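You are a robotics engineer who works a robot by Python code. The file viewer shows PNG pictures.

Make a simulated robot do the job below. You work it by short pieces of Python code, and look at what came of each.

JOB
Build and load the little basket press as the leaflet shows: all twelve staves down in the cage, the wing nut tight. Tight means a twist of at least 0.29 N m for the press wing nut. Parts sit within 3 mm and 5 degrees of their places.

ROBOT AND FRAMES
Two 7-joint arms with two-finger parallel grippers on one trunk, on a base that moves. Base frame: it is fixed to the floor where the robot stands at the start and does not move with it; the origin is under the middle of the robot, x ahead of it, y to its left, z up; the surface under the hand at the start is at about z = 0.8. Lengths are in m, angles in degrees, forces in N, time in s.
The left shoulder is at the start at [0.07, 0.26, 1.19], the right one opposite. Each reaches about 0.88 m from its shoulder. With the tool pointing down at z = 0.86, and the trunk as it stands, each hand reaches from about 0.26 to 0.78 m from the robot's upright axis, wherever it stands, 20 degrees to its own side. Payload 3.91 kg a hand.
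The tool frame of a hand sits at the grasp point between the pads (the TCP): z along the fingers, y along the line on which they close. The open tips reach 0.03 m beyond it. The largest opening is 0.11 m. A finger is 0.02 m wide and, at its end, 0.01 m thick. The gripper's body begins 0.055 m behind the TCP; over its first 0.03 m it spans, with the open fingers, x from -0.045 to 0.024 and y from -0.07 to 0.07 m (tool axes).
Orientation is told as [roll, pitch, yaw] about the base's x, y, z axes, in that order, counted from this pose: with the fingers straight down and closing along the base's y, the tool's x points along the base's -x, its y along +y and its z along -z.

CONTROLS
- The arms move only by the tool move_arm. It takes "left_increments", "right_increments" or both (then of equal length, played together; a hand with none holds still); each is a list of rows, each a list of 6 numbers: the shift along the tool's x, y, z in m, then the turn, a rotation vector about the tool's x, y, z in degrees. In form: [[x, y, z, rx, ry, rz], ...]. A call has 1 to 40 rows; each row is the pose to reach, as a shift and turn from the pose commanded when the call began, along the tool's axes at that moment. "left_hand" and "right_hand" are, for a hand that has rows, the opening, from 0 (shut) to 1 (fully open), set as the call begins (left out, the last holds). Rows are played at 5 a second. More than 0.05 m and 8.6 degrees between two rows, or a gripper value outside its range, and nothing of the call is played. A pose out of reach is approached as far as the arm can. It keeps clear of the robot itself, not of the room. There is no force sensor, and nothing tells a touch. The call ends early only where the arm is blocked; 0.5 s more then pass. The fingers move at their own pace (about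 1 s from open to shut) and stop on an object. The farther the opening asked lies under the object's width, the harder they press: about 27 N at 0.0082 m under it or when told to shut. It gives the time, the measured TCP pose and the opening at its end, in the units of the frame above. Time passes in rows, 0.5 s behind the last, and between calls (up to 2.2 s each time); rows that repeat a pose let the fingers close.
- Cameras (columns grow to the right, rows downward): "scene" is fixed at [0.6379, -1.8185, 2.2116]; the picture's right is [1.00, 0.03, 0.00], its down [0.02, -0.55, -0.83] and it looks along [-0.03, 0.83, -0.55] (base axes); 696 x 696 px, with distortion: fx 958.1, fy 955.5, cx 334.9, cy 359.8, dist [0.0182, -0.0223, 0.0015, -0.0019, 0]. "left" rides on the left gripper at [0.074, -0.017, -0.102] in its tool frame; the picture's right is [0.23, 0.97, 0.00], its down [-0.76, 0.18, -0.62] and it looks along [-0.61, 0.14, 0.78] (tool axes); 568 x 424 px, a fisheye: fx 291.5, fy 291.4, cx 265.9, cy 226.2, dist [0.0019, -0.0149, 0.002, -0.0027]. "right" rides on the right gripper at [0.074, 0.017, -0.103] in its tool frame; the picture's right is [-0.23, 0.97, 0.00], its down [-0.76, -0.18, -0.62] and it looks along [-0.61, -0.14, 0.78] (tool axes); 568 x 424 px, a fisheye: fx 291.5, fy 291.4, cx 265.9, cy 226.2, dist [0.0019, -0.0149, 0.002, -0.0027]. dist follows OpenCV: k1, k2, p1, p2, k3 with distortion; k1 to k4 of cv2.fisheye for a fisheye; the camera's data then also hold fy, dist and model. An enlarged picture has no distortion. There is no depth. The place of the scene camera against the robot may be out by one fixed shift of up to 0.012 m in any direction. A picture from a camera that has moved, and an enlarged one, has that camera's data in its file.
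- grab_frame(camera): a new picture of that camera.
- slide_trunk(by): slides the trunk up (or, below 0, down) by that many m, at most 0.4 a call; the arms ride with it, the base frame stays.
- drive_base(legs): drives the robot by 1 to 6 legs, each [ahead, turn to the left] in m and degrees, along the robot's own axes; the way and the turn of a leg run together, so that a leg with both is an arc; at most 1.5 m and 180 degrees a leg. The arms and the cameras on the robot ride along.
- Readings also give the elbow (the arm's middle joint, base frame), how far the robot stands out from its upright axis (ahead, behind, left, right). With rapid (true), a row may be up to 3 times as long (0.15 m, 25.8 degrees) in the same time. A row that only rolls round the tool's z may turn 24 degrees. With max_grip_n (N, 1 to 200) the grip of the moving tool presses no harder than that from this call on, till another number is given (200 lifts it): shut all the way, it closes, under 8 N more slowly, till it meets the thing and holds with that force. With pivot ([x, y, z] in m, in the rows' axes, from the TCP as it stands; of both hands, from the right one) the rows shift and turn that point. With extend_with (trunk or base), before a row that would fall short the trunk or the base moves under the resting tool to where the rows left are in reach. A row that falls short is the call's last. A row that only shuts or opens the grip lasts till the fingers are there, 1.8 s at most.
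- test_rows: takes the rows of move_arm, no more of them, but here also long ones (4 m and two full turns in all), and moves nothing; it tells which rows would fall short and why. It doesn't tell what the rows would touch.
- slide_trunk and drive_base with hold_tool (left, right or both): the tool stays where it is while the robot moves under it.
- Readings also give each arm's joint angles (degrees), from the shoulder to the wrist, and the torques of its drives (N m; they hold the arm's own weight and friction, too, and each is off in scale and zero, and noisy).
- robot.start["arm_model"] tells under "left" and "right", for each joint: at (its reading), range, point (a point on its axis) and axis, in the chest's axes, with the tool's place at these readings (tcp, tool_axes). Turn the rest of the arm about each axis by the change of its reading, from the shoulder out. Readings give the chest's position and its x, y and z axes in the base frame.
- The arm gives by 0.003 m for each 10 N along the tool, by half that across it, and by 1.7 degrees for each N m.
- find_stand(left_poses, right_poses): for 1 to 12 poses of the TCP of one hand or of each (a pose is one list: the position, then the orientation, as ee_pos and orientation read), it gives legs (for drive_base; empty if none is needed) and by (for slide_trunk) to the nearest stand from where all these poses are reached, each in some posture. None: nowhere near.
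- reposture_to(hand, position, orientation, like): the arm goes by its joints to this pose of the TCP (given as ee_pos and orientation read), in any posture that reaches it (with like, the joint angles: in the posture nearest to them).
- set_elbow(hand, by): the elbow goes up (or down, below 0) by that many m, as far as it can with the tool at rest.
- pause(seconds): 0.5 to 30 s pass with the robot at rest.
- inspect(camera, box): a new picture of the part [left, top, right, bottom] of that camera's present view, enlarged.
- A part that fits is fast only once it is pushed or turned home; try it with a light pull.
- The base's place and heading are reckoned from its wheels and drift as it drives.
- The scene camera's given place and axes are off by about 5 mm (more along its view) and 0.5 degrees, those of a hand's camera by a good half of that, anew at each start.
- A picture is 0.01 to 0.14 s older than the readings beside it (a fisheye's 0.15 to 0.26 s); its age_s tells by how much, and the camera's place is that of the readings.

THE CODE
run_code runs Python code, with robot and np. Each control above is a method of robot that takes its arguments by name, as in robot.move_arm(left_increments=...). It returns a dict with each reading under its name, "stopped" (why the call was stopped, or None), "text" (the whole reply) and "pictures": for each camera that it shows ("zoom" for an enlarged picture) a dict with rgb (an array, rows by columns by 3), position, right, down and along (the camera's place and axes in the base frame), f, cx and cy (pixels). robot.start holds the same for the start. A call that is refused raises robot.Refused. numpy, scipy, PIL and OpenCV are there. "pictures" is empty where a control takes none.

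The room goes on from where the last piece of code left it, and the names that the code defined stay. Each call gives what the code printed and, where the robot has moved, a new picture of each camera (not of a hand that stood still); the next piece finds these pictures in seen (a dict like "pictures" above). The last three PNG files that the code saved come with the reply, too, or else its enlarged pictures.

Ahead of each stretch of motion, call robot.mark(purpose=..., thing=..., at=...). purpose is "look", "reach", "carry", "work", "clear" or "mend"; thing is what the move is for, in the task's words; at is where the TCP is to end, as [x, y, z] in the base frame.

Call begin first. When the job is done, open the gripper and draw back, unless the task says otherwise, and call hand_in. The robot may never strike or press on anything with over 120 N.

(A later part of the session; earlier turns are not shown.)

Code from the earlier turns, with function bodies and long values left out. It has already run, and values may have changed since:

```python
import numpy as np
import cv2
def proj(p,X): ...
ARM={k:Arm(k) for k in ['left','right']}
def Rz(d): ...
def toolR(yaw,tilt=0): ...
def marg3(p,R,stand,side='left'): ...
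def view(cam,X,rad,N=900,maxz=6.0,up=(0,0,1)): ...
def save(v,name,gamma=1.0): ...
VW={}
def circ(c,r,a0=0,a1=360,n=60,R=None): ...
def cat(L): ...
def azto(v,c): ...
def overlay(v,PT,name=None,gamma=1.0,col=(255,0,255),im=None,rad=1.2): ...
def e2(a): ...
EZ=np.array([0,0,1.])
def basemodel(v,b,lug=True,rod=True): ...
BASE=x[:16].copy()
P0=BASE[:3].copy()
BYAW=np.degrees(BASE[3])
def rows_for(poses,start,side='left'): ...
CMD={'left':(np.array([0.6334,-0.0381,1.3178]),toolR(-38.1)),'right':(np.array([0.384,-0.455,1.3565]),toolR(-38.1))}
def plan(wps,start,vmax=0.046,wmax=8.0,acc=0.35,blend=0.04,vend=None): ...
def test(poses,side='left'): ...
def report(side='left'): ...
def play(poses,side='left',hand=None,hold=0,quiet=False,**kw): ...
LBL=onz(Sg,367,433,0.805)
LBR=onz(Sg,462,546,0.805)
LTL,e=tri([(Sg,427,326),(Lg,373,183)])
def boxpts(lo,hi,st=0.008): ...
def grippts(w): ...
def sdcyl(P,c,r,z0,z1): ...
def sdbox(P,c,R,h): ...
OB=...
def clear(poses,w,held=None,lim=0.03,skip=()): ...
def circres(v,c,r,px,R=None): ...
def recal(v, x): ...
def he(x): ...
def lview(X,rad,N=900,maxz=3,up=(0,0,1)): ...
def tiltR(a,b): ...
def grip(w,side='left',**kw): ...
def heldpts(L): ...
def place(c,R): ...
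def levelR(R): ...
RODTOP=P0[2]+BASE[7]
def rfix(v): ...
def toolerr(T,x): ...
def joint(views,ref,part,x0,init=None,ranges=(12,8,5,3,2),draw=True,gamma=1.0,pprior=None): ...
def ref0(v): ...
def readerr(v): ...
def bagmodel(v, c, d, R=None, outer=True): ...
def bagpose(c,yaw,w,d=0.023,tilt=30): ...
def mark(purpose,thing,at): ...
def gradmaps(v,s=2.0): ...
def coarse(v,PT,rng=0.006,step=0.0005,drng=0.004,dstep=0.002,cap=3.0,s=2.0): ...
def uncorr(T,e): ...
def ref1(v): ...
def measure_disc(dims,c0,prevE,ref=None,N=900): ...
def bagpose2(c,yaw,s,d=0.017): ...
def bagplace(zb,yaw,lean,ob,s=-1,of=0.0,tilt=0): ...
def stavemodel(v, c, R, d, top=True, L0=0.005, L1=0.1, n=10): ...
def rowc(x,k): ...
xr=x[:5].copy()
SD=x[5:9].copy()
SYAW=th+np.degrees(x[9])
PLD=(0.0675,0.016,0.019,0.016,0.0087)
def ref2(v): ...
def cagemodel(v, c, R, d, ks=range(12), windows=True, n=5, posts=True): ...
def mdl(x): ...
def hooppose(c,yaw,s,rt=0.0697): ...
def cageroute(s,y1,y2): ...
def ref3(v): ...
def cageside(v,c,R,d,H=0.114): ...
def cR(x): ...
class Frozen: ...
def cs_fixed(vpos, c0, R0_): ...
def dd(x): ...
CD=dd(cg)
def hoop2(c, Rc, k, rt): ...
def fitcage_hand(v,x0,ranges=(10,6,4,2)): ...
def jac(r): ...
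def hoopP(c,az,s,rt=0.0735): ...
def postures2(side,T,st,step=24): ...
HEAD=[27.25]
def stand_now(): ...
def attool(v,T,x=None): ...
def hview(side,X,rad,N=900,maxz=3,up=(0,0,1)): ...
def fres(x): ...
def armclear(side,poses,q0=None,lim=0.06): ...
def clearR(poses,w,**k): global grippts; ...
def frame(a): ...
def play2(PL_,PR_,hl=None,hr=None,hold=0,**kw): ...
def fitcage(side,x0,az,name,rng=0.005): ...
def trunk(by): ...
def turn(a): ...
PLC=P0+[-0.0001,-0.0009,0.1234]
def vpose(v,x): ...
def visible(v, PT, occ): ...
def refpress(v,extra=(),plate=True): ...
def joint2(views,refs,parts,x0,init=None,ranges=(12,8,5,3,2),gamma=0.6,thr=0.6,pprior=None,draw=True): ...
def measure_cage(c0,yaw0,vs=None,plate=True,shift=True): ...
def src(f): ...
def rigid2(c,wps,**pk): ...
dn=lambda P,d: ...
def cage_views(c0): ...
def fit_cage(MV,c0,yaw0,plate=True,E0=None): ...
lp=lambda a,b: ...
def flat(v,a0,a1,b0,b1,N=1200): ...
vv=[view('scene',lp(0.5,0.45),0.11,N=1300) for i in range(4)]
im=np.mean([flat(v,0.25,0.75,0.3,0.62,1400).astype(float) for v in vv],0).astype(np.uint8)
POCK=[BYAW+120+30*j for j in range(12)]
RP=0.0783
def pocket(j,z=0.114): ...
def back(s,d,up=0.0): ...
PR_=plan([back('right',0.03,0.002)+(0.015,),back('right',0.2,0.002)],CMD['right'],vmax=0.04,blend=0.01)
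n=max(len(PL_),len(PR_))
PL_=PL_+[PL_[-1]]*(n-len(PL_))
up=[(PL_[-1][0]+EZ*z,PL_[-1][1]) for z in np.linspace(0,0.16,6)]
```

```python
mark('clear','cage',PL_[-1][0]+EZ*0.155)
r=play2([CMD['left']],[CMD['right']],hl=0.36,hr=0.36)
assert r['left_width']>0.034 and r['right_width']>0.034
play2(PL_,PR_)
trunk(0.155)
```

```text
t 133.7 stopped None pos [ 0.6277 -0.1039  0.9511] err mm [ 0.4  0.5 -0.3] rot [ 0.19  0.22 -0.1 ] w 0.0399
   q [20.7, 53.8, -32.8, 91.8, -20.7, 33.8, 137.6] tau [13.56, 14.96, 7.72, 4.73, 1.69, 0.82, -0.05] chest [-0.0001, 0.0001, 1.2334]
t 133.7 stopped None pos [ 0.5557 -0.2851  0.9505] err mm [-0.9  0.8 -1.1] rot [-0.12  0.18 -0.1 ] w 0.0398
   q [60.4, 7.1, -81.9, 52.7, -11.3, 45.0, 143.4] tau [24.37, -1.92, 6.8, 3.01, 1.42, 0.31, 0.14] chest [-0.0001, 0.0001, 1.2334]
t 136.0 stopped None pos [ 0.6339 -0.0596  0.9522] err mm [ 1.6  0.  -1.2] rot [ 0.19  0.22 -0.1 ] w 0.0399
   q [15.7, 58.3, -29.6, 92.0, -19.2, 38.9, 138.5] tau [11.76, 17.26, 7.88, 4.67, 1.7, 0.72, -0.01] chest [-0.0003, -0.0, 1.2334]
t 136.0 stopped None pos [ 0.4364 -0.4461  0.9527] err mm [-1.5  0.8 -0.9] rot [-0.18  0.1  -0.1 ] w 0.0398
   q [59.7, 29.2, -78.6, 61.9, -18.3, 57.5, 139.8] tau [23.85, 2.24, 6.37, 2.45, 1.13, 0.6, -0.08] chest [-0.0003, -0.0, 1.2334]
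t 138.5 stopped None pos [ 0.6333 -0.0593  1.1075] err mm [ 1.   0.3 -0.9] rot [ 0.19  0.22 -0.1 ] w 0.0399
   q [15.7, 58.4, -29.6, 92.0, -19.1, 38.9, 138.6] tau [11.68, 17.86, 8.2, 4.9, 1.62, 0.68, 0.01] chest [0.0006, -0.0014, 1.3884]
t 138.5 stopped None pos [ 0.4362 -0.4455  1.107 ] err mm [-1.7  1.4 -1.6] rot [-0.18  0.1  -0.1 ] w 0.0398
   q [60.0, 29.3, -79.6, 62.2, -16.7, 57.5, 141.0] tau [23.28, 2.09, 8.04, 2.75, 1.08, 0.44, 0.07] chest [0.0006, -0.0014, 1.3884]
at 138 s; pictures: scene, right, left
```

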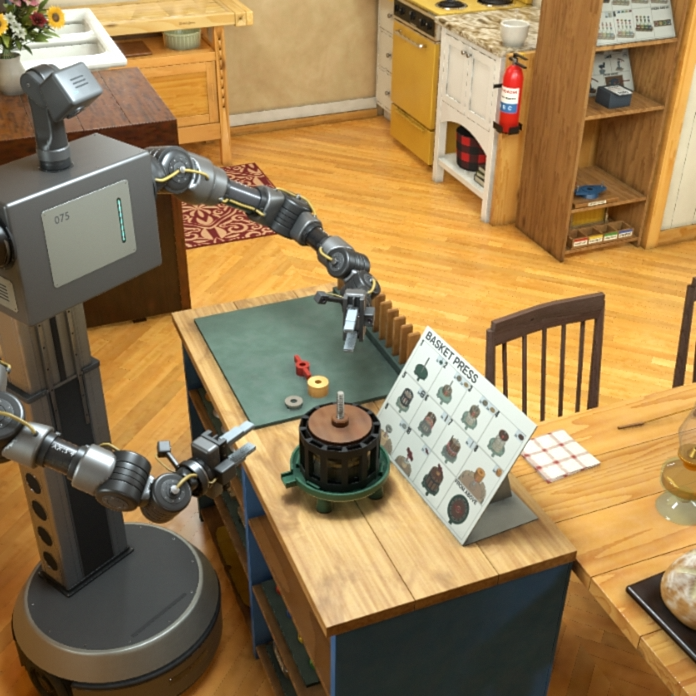

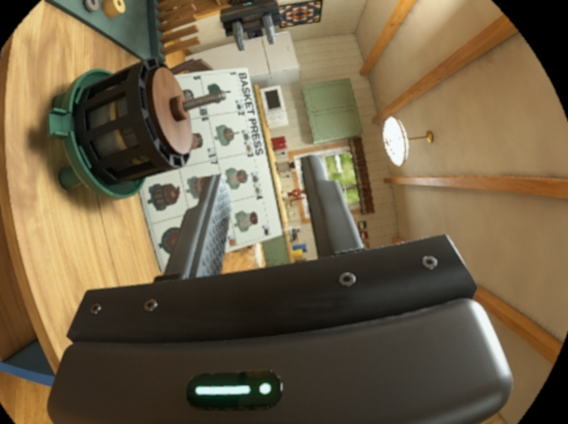

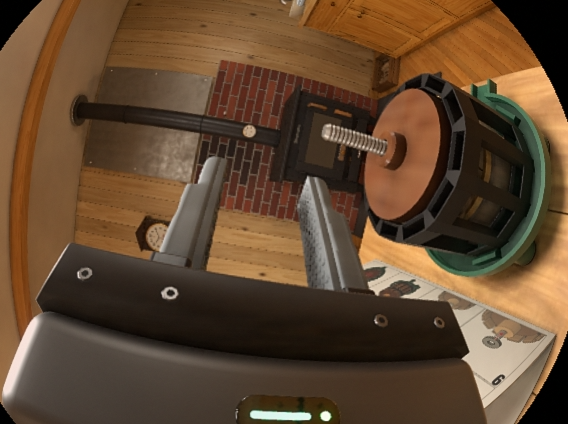

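```python
Xc=P0+EZ*0.09
vs=view('scene',Xc,0.14,N=1200); vl=hview('left',Xc,0.15,N=1200,maxz=4); vr=hview('right',Xc,0.15,N=1200,maxz=6)
VW['s27'],VW['l27'],VW['r27']=vs,vl,vr
CC=P0+EZ*0.114
def cage_fixed(v,c0,yaw0,extra=(),**k):
    """cage edges with the visibility frozen"""
    R0c=Rz(yaw0); P,T=cagemodel(v,c0,R0c,CD,**k); occ=[(PLC,0.0672,P0[2],PLC[2]),(PLC,0.0185,P0[2],PLC[2]+0.016),(P0,0.0078,P0[2],RODTOP)]+list(extra)
    Pv,Tv=visible(v,(P,T),occ); keep=np.array([(np.abs(Pv-p).sum(1)<1e-9).any() for p in P]); cam=R0c.T@(v['position']-c0)
    def f(c,R,d=CD):
        P,T=cagemodel(dict(position=np.array(c)+R@cam),c,R,d,**k); return P[keep],T[keep]
    return f
def refp2(v,extra=()):
    occ=[(P0,0.088,P0[2],P0[2]+0.1135)]+list(extra)
    az=azto(v,P0); pl=cat([circ(PLC,PLD[0],n=70),circ(PLC,PLD[2],az-70,az+70,15),circ(P0*[1,1,0]+EZ*RODTOP,0.006,n=16)])
    return cat([visible(v,basemodel(v,BASE,rod=False),occ),visible(v,pl,[(PLC,0.017,P0[2],PLC[2]+0.015),(P0,0.0055,P0[2],RODTOP-0.001)]+list(extra))])
views=[vs,vl,vr]
for v,n in zip(views,'abc'): overlay(v,cat([refp2(v),cage_fixed(v,CC,BYAW)(CC,Rz(BYAW))]),n+'.png',0.6)
```

```text
at 138 s; pictures: a.png, b.png, c.png
```

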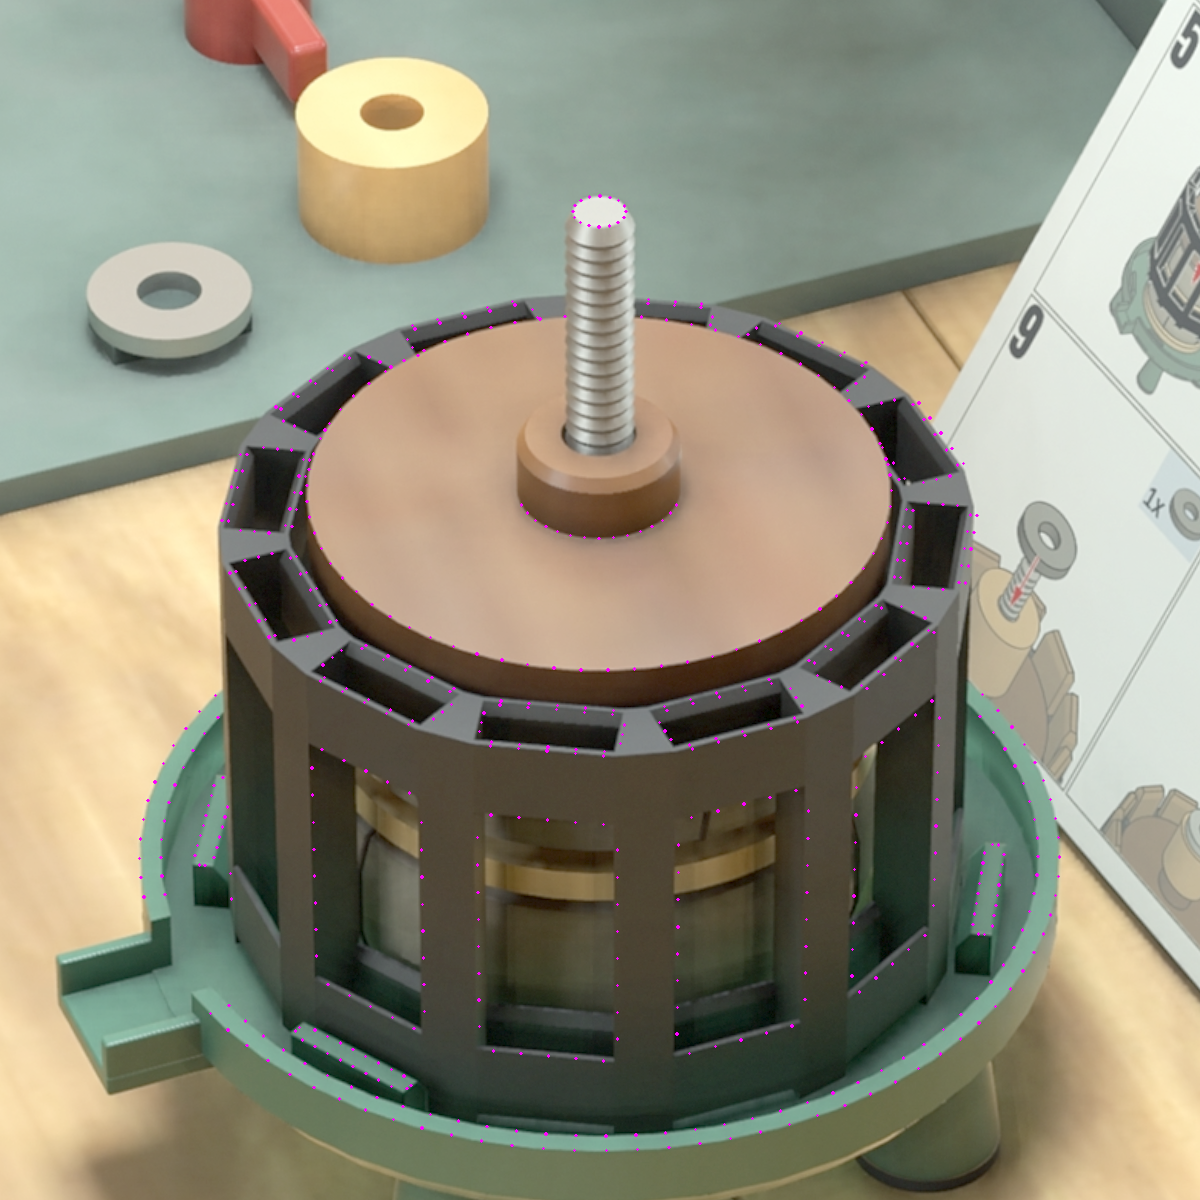

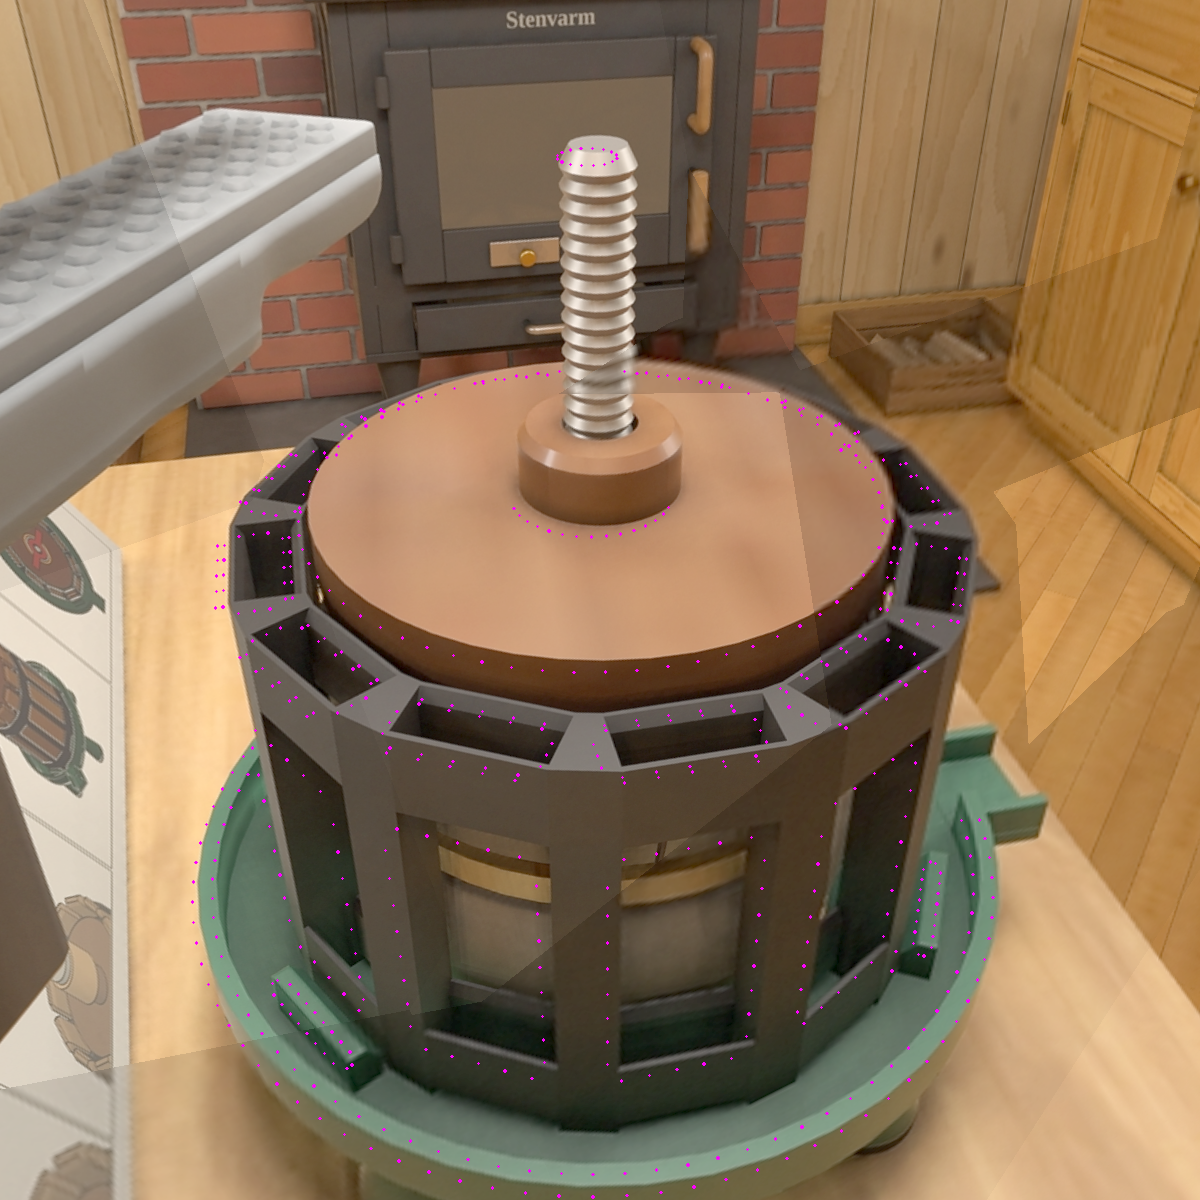

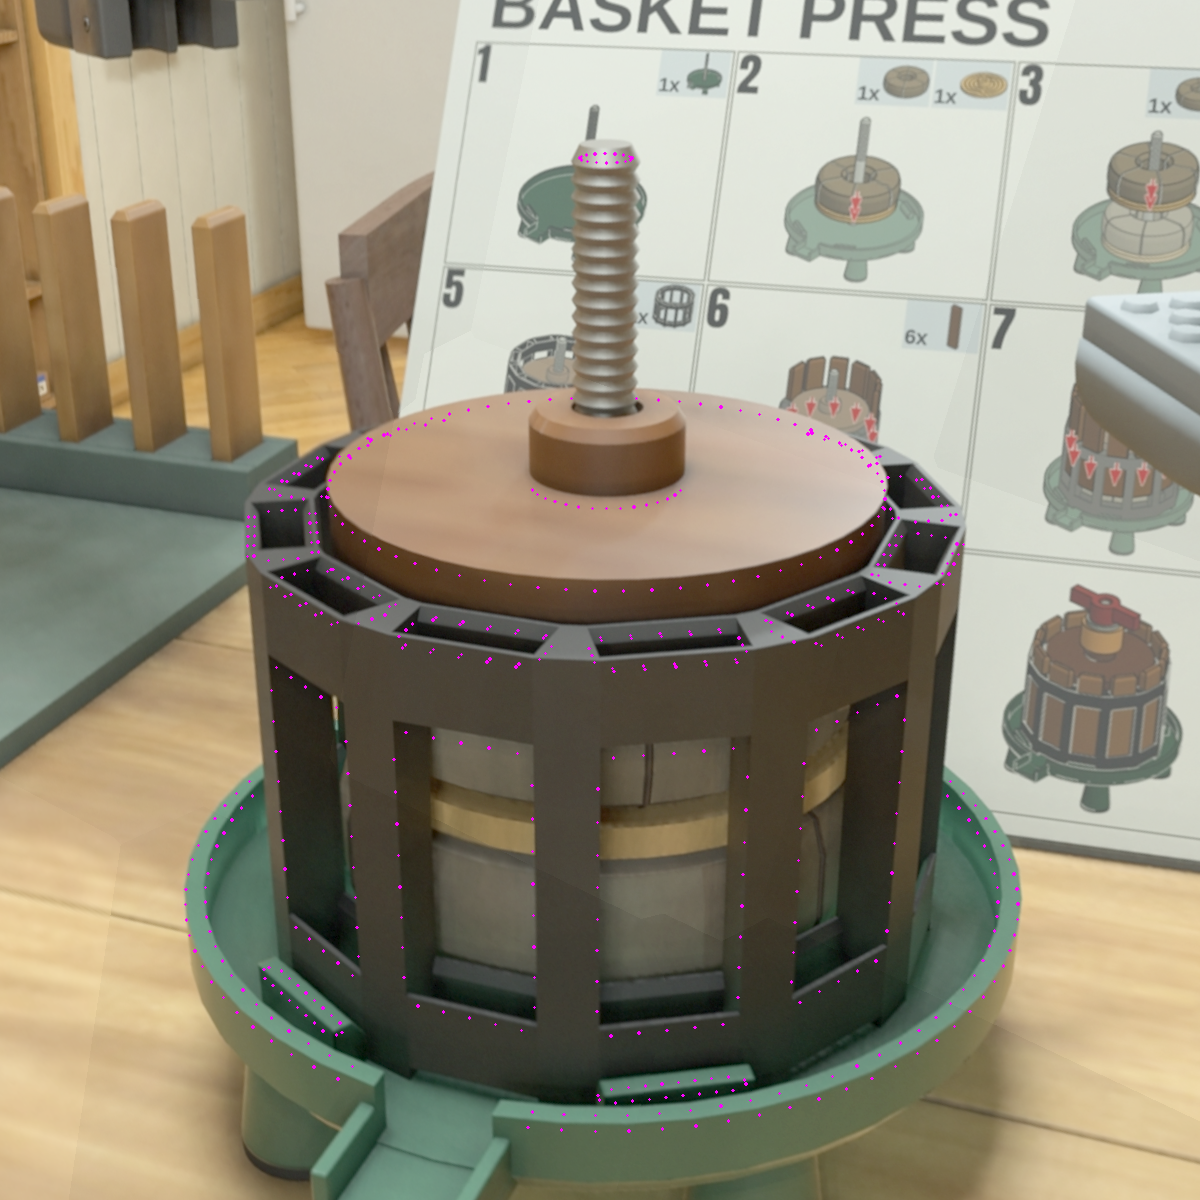

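```python
init=[np.zeros(6)]
for v in views[1:]:
    M=cat([refp2(v),cage_fixed(v,CC,BYAW)(CC,Rz(BYAW))]); d=coarse(v,M,rng=0.005,drng=0.002); print(d*1000); init.append(np.r_[-d,0,0,0])
W_=[vpose(v,e) for v,e in zip(views,init)]
refs=[refp2(w) for w in W_]; Fs=[cage_fixed(w,CC,BYAW) for w in W_]
parts=[lambda x,F=F:F(x[:3],cR(x[3:6]),CD) for F in Fs]
x,sd,E=joint2(views,refs,parts,np.r_[CC,np.radians(BYAW),0,0],init,ranges=(8,6,4,3,2),draw=False)
print((x[:3]-P0)*1000,np.degrees(x[3])-BYAW,np.degrees(x[4:6])); print(E*1000)
parts=[lambda x,F=F:F(x[:3],cR(x[3:6]),x[6:13]) for F in Fs]
x2,sd,E=joint2(views,refs,parts,np.r_[x,CD[:7]],list(E),ranges=(4,3,2))
print((x2[:3]-P0)*1000,np.degrees(x2[3])-BYAW,np.degrees(x2[4:6]),x2[6:]*1000); print(E*1000)
```

```text
[-2.1382 -2.0875  1.8896]
[-0.3003 -0.2856  3.5817]
fit ['261/276 0.30', '286/362 0.65', '234/246 0.32', '258/333 0.45', '224/247 0.31', '243/314 0.70']
[ -0.7044  -0.1437 114.4145] -0.022029082597583738 [-0.1484  0.054 ]
[[ 0.0868 -0.2388  0.1327 -0.007   0.0218 -0.0309]
 [ 2.5     1.4586 -2.3169  0.5281  4.7144 -1.2126]
 [-0.3743  2.1806 -2.7407 -0.62    2.9924 -6.8576]]
fit ['261/276 0.29', '348/362 0.31', '239/246 0.37', '296/333 0.23', '223/247 0.31', '298/314 0.42']
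[ -0.7426  -0.0672 114.3759] -0.035299797086452145 [-0.0179  0.0104] [69.4733 70.7584 84.871  86.3077 15.8916 19.9858 90.8481]
[[ 0.0802 -0.1684  0.1224 -0.0181  0.0222 -0.0335]
 [ 2.5642  0.8649 -2.1516  3.0226  4.4872 -1.8758]
 [-0.7454  2.556  -2.808  -0.4354  3.1568 -8.8277]]
at 138 s; pictures: a.png, b.png, c.png
```

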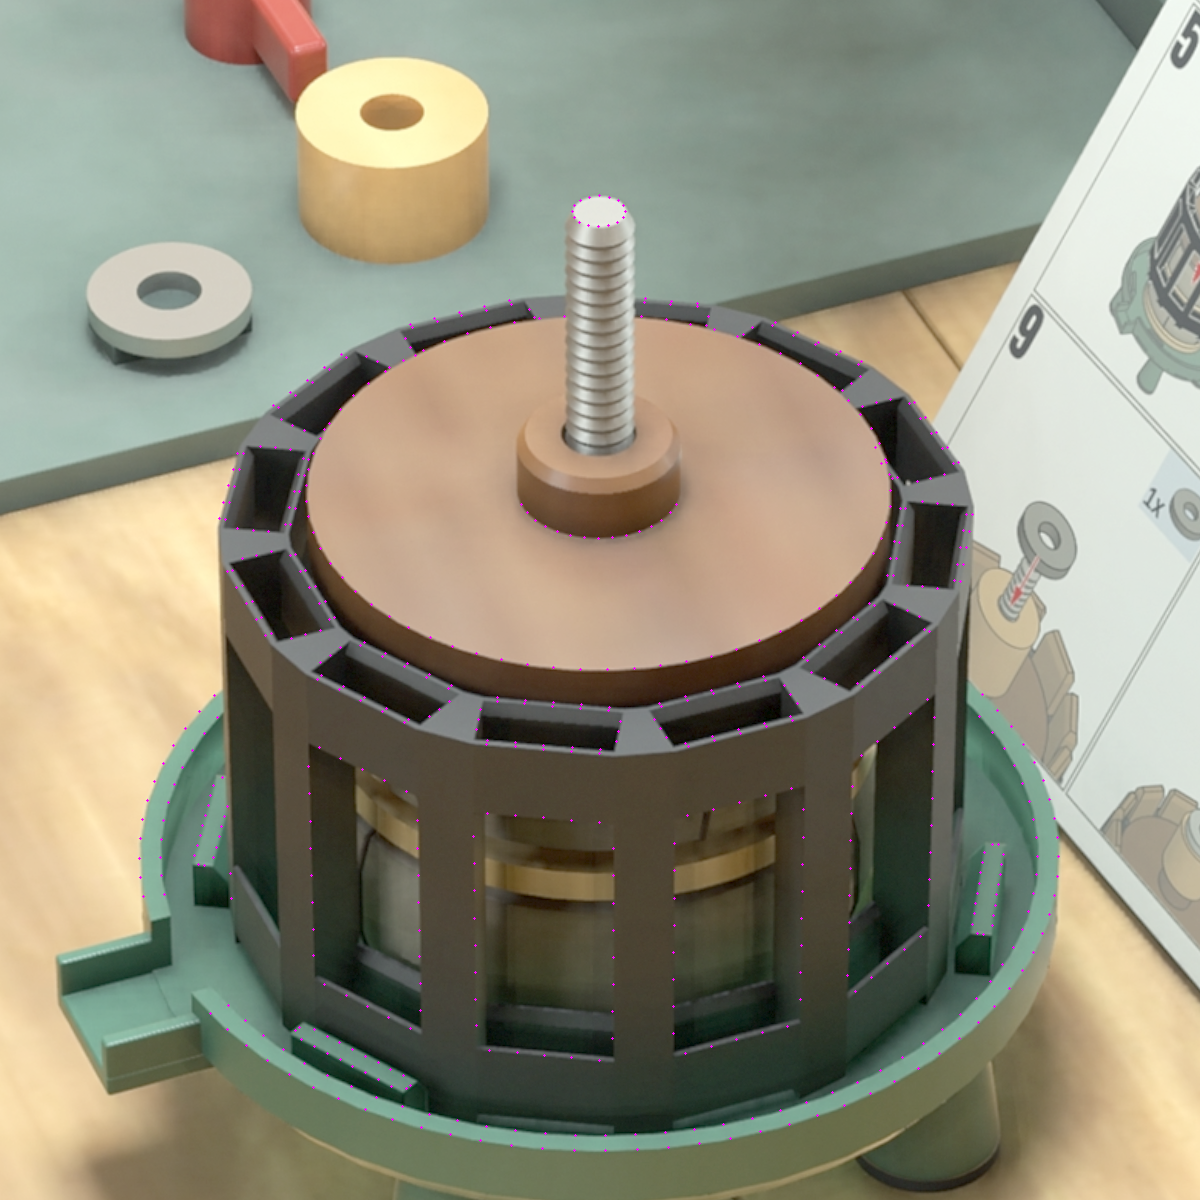

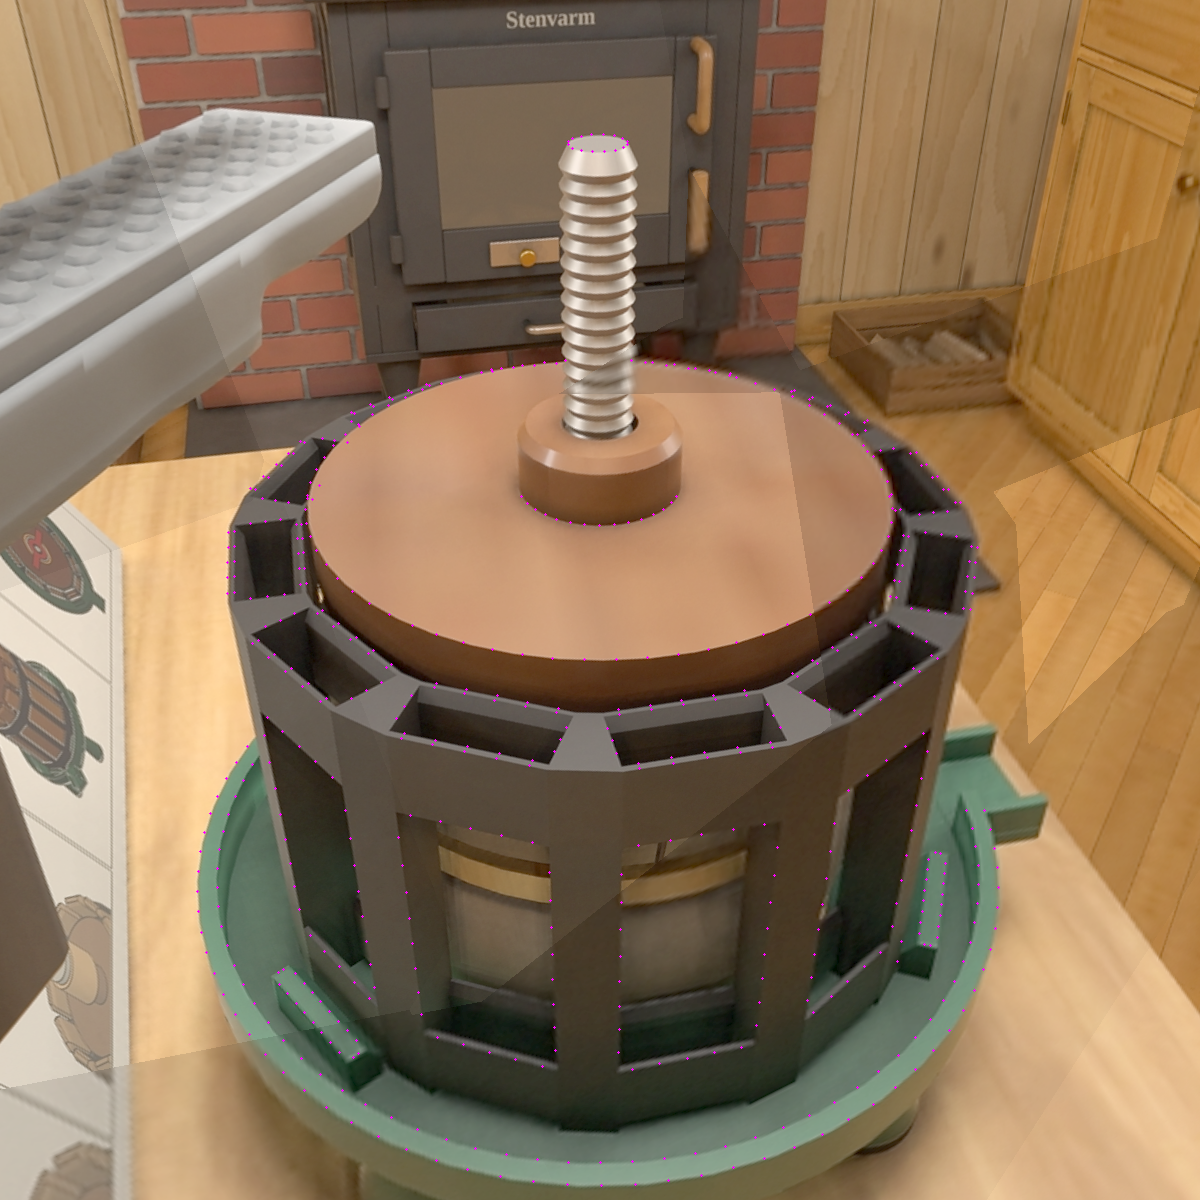

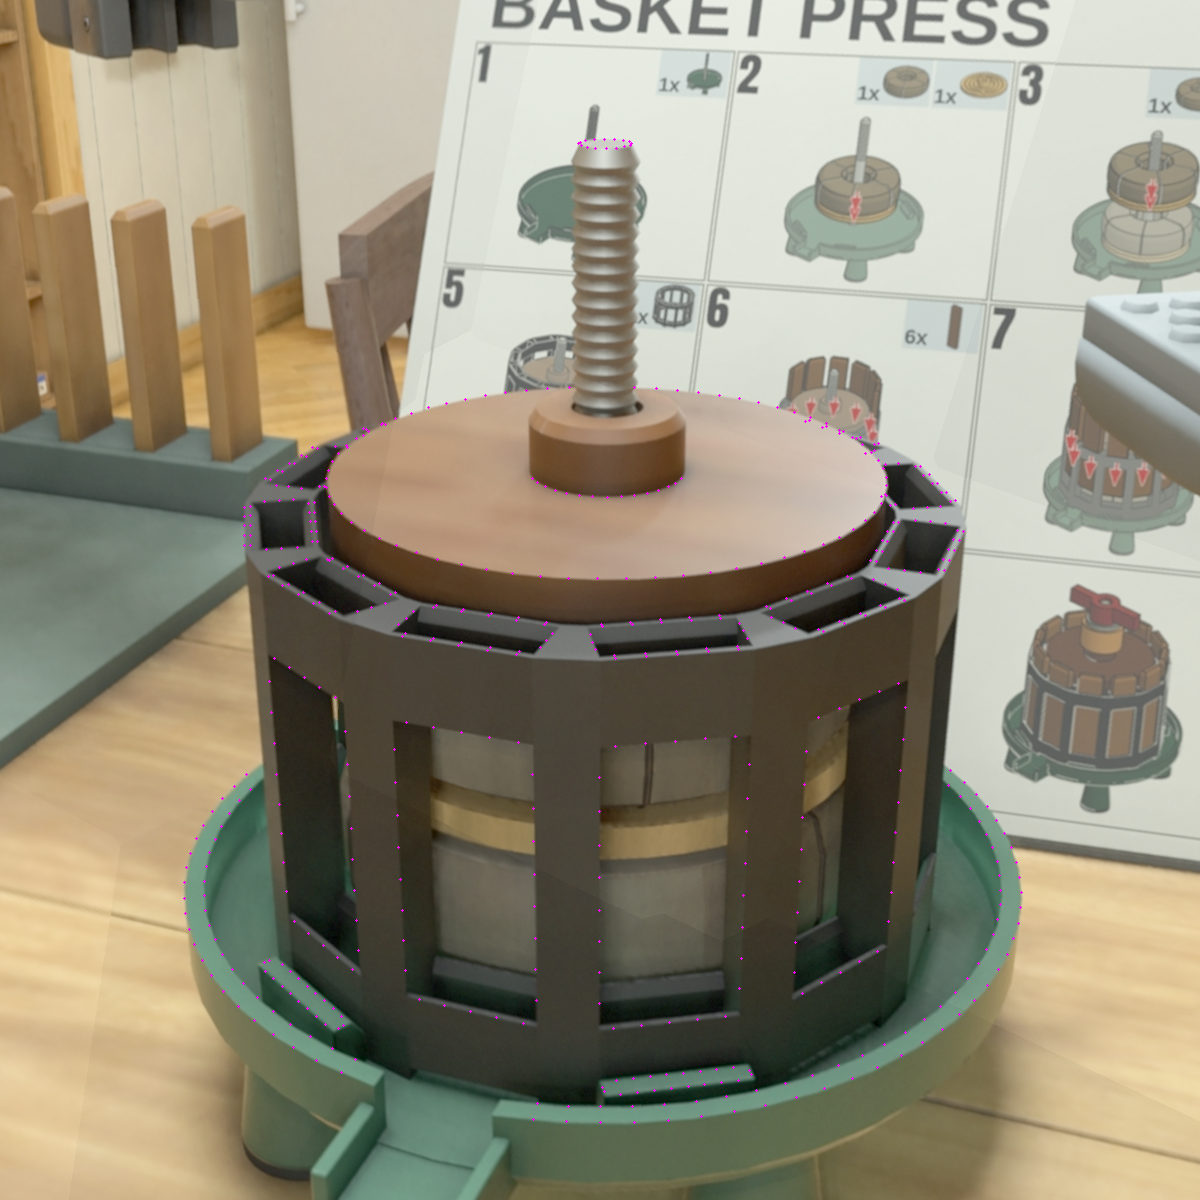

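```python
CC=x2[:3].copy(); CYAW=np.degrees(x2[3]); CD=np.array(x2[6:13]); E27=E.copy()
POCK=[CYAW+120+30*j for j in range(12)]
def zoomat(side,X,rad,e,N=900):
    v=hview(side,X,rad,N=N,maxz=6); return vpose(v,e)
w=zoomat('left',CC+e2(POCK[2])*0.078+e2(POCK[2]-90)*0.02,0.04,E27[1]); save(w,'a.png',0.5); Z1=w
w=zoomat('left',CC+e2(POCK[5])*0.078,0.03,E27[1]); save(w,'b.png',0.5); Z2=w
w=zoomat('left',CC+e2(POCK[5])*0.078-EZ*0.09,0.03,E27[1]); save(w,'c.png',0.45); Z3=w
```

```text
at 138 s; pictures: a.png, b.png, c.png
```

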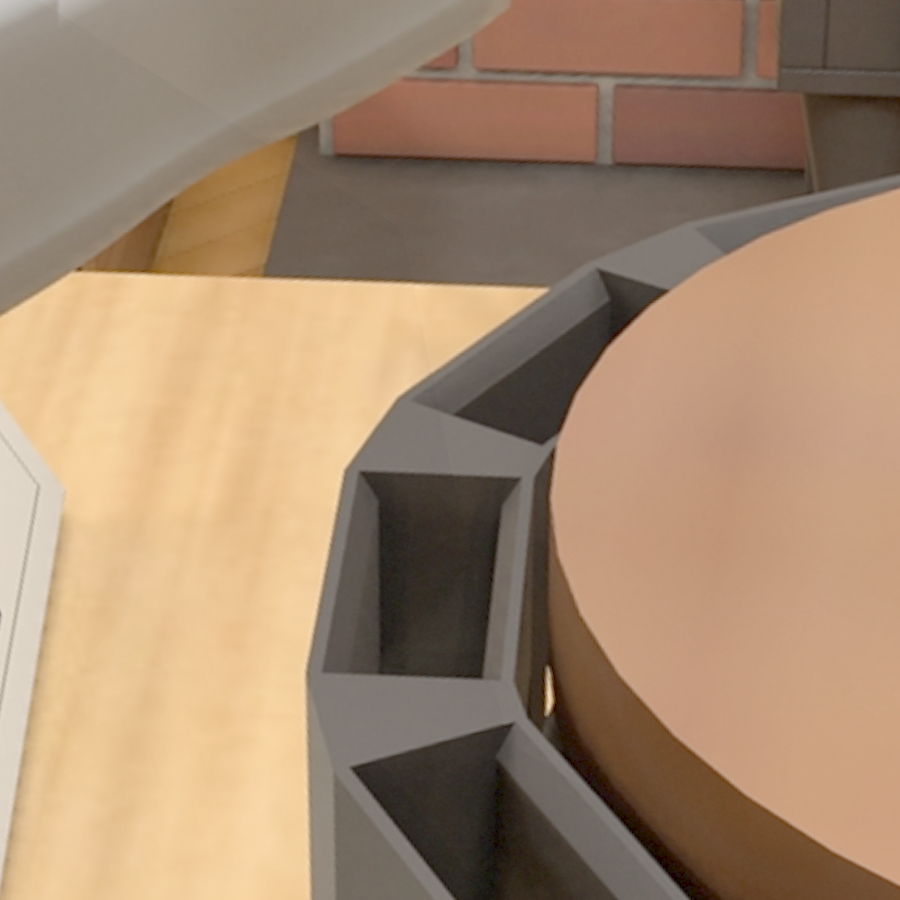

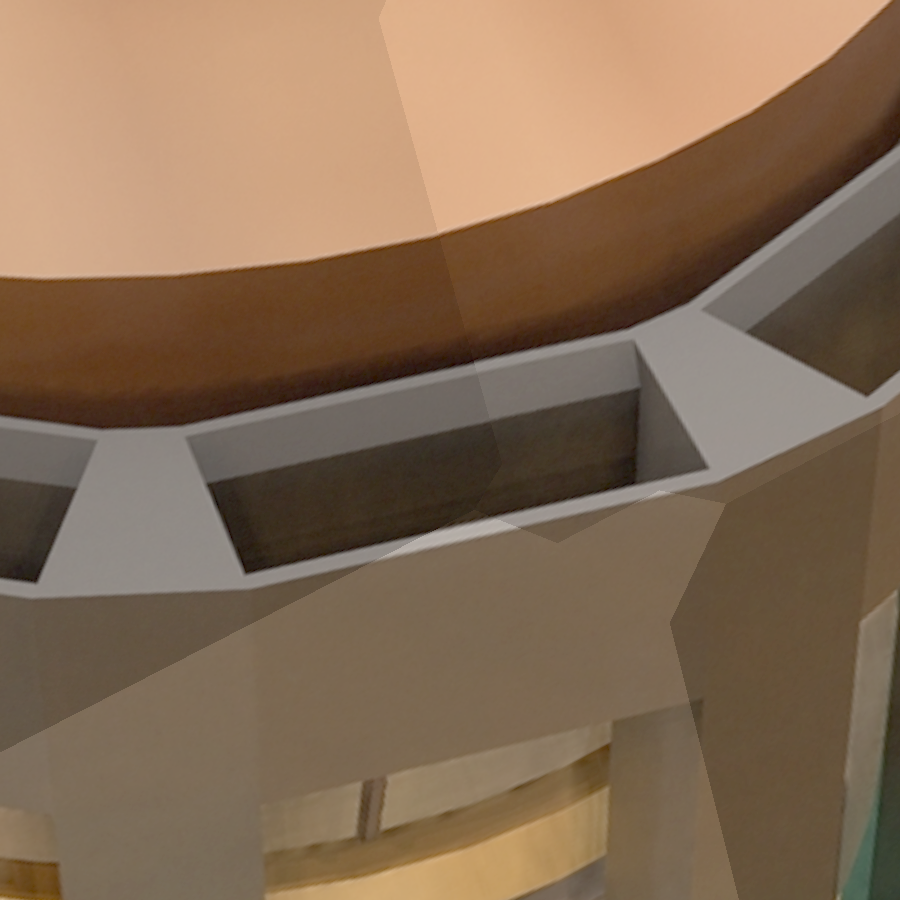

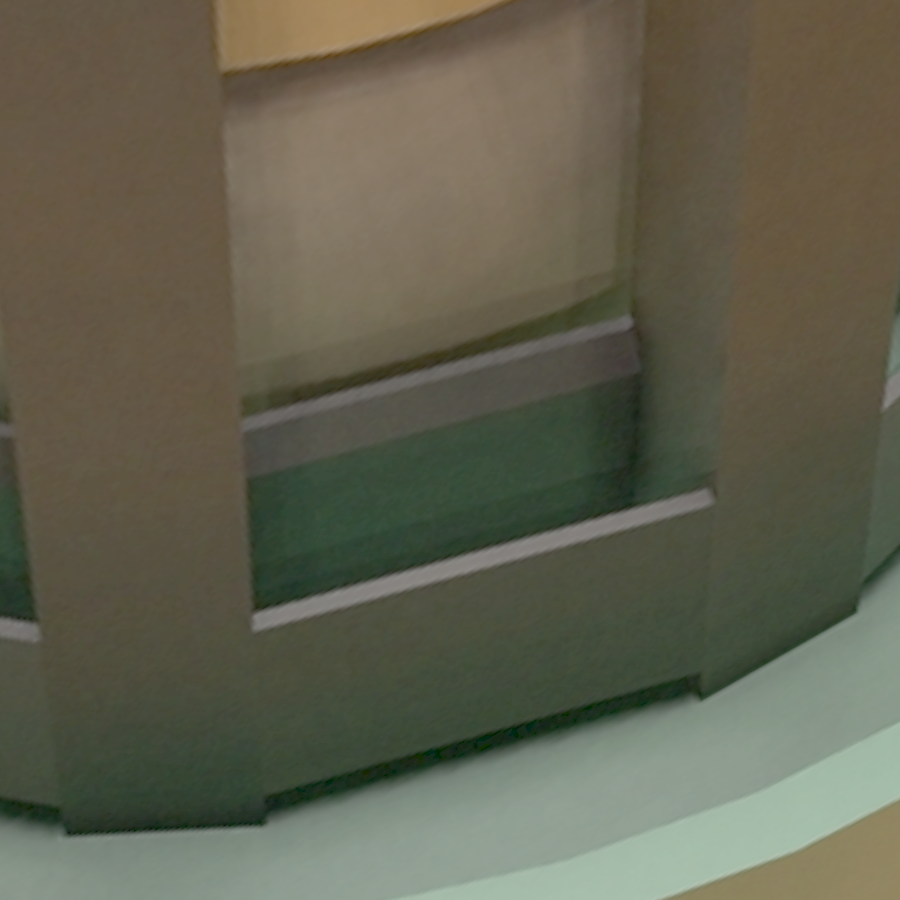

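```python
RP=0.0778
def pocket(j,z=0.0): return CC+e2(POCK[j])*RP+EZ*z      # z above the cage top
DEPTH=0.013
def stavegrasp(k,yaw,up=0.0): return rowc(xr,k)+EZ*(0.03-DEPTH+up),toolR(yaw)
T=stavegrasp(0,SYAW,0.026)
P=plan([(T[0]+[-0.015,0,0.06],T[1]),T+(0.02,)],CMD['left'],blend=0.04)
print(len(P)); print(test(P)); clear(P,0.04,lim=0.06); armclear('left',P,lim=0.1)
```

```text
17
every row is in reach
clear: {'finger-staves': (np.float64(13.0), 16)} of 17
arm: {} [ 71.  55. -81.  41. -77.  -2. 136.] elbow [0.574 0.258 1.314]
at 138 s; pictures: scene
```

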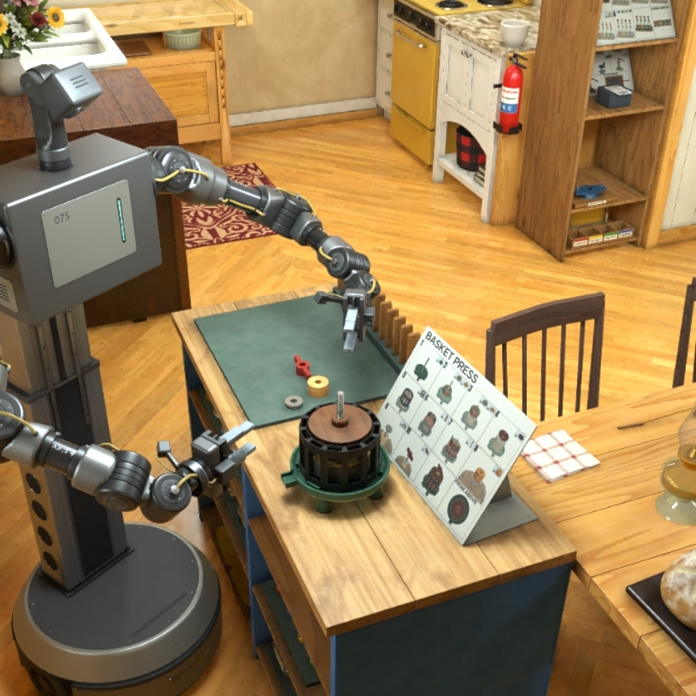

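```python
def ptool(j,yaw_near):
    y=POCK[j]-90; y=y+180*np.round((yaw_near-y)/180); return y
ZT=0.140-DEPTH+0.03   # TCP above the stave's foot
def cyc(k,yr,j,yp):
    g=stavegrasp(k,yr); a=pocket(j,ZT+0.008); ym=(yr+yp)/2
    return [(g[0]+EZ*0.03,g[1]),g,(g[0]+EZ*0.05,g[1]),((g[0]+a)/2*[1,1,0]+[-0.04,0,1.16],toolR(ym)),(a+EZ*0.03,toolR(yp)),(a-EZ*0.122,toolR(yp)),(a-EZ*0.06,toolR(yp))]
seq=[(T[0]+[-0.015,0,0.06],T[1])]+cyc(0,SYAW,2,ptool(2,-67))+[(np.array([0.7,0.05,1.1]),toolR(-110))]+cyc(1,SYAW-180,1,ptool(1,-97))+cyc(2,SYAW-180,0,ptool(0,-127))[:1]
print(test(seq))
seq=[(T[0]+[-0.015,0,0.06],T[1])]+cyc(0,SYAW,2,ptool(2,-67))+[(np.array([0.7,0.05,1.1]),toolR(-110))]+cyc(11,SYAW-180,11,ptool(11,-157))
print(test(seq))
st=stand_now()
for k,y in ((0,24),(0,-156),(11,-156)): print(k,y); postures2('left',stavegrasp(k,y),st)
print(robot.start['arm_model']['left'].keys() if isinstance(robot.start['arm_model']['left'],dict) else '')
print([j['range'] for j in robot.start['arm_model']['left']['joints']])
```

```text
every row is in reach
left hand would fall short: row 14, 15, 16 (row 14: joint 1, 2 at its end (1 is at the shoulder); short by 0.181 m and 0.0 degrees; another posture of the arm reaches the last pose; with extend_with the robot looks for a place from which the rows are in reach)
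0 24
     [ 39  31  43  47 -60 -99  70] elbow [0.51 0.2  1.16]
     [  36   27   42   57  -36 -102   49] elbow [0.49 0.19 1.13]
     [  34   25   36   61  -12 -102   30] elbow [0.49 0.18 1.12]
     [  34   26   29   61   12 -102   12] elbow [0.49 0.18 1.12]
     [  36   27   22   57   36 -102   -7] elbow [0.5  0.18 1.13]
     [ 41  27  17  47  60 -99 -29] elbow [0.52 0.16 1.16]
     [  80   54 -116   47  -60   18  151] elbow [0.58 0.25 1.33]
     [  84   27  127   47   60   18 -110] elbow [0.59 0.12 1.33]
0 -156
     [  39   31   43   47  -60  -99 -110] elbow [0.51 0.2  1.16]
     [  36   27   42   57  -36 -102 -131] elbow [0.49 0.19 1.13]
     [  34   25   36   61  -12 -102 -150] elbow [0.49 0.18 1.12]
     [  34   26   29   61   12 -102 -168] elbow [0.49 0.18 1.12]
     [ 41  27  17  47  60 -99 151] elbow [0.51 0.16 1.16]
     [  80   54 -116   47  -60   18  -29] elbow [0.58 0.25 1.33]
     [ 84  27 127  47  60  18  70] elbow [0.59 0.12 1.33]
11 -156
     [  -6   56   92   31  -60  -85 -150] elbow [0.4  0.44 1.21]
     [  3  46  88  51 -12 -98 165] elbow [0.4  0.39 1.15]
     [  4  46  82  51  12 -98 145] elbow [0.41 0.38 1.15]
     [  7  48  76  46  36 -96 125] elbow [0.43 0.38 1.16]
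     [ 16  55  75  31  60 -85 100] elbow [0.46 0.39 1.21]
     [-21  81 -18  31 -60  27 -80] elbow [0.44 0.46 1.32]
     [-66  87   4  46 -36  37 -55] elbow [0.44 0.47 1.35]
     [150  88 130  51 -12  40 -35] elbow [0.45 0.46 1.37]
     [-30  92 -51  51 -12  40 -35] elbow [0.45 0.46 1.37]
dict_keys(['at', 'range', 'point', 'axis', 'slides', 'tcp', 'tool_axes'])
Traceback (most recent call last):
  File "code106", line 14, in <module>
    print([j['range'] for j in robot.start['arm_model']['left']['joints']])
                               ~~~~~~~~~~~~~~~~~~~~~~~~~~~~~~~~^^^^^^^^^^
KeyError: 'joints'
at 138 s; pictures: scene
```

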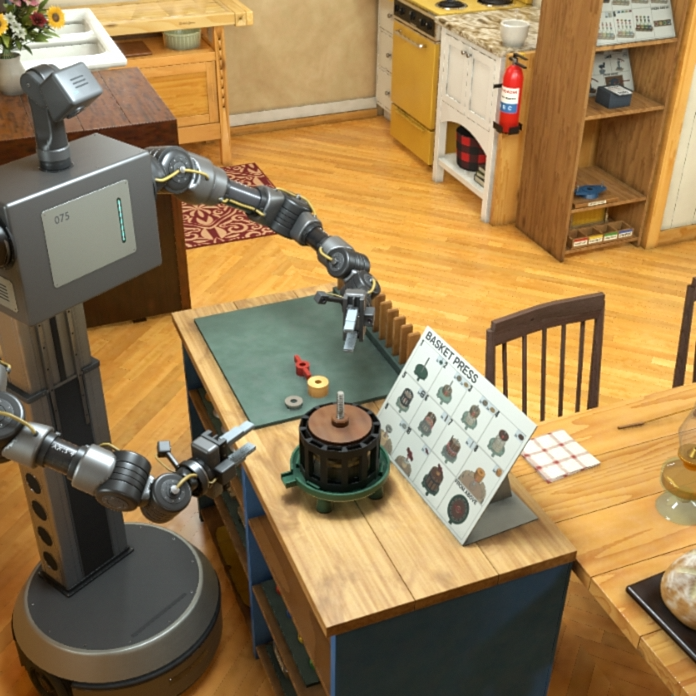

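```python
print(robot.start['arm_model']['left']['range'])
mark('reach','stave 1',stavegrasp(0,SYAW)[0])
play(P,'left',hand=0.23)
v=hview('left',rowc(xr,1)-EZ*0.06,0.13,N=1100,maxz=3,up=tuple(e2(SYAW))); VW['l28']=v
overlay(v,cat([stavemodel(v,rowc(xr,k),Rz(SYAW),SD) for k in range(4)]),'a.png',0.8)
```

```text
[[-66.0, 170.0], [-23.0, 147.0], [-147.0, 147.0], [2.0, 144.0], [-84.0, 84.0], [-115.0, 115.0], [-172.0, 172.0]]
t 142.3 stopped None pos [0.7952 0.1978 0.9971] err mm [1.6 0.1 2.3] rot [ 0.18  0.08 -0.35] w 0.0247
   q [75.9, 55.9, -93.9, 44.4, -73.6, 5.3, 140.6] tau [17.49, 6.46, 5.12, -0.48, 0.34, -0.01, -0.06] chest [0.0011, 0.0008, 1.3867]
at 142 s; pictures: scene, left, a.png
```

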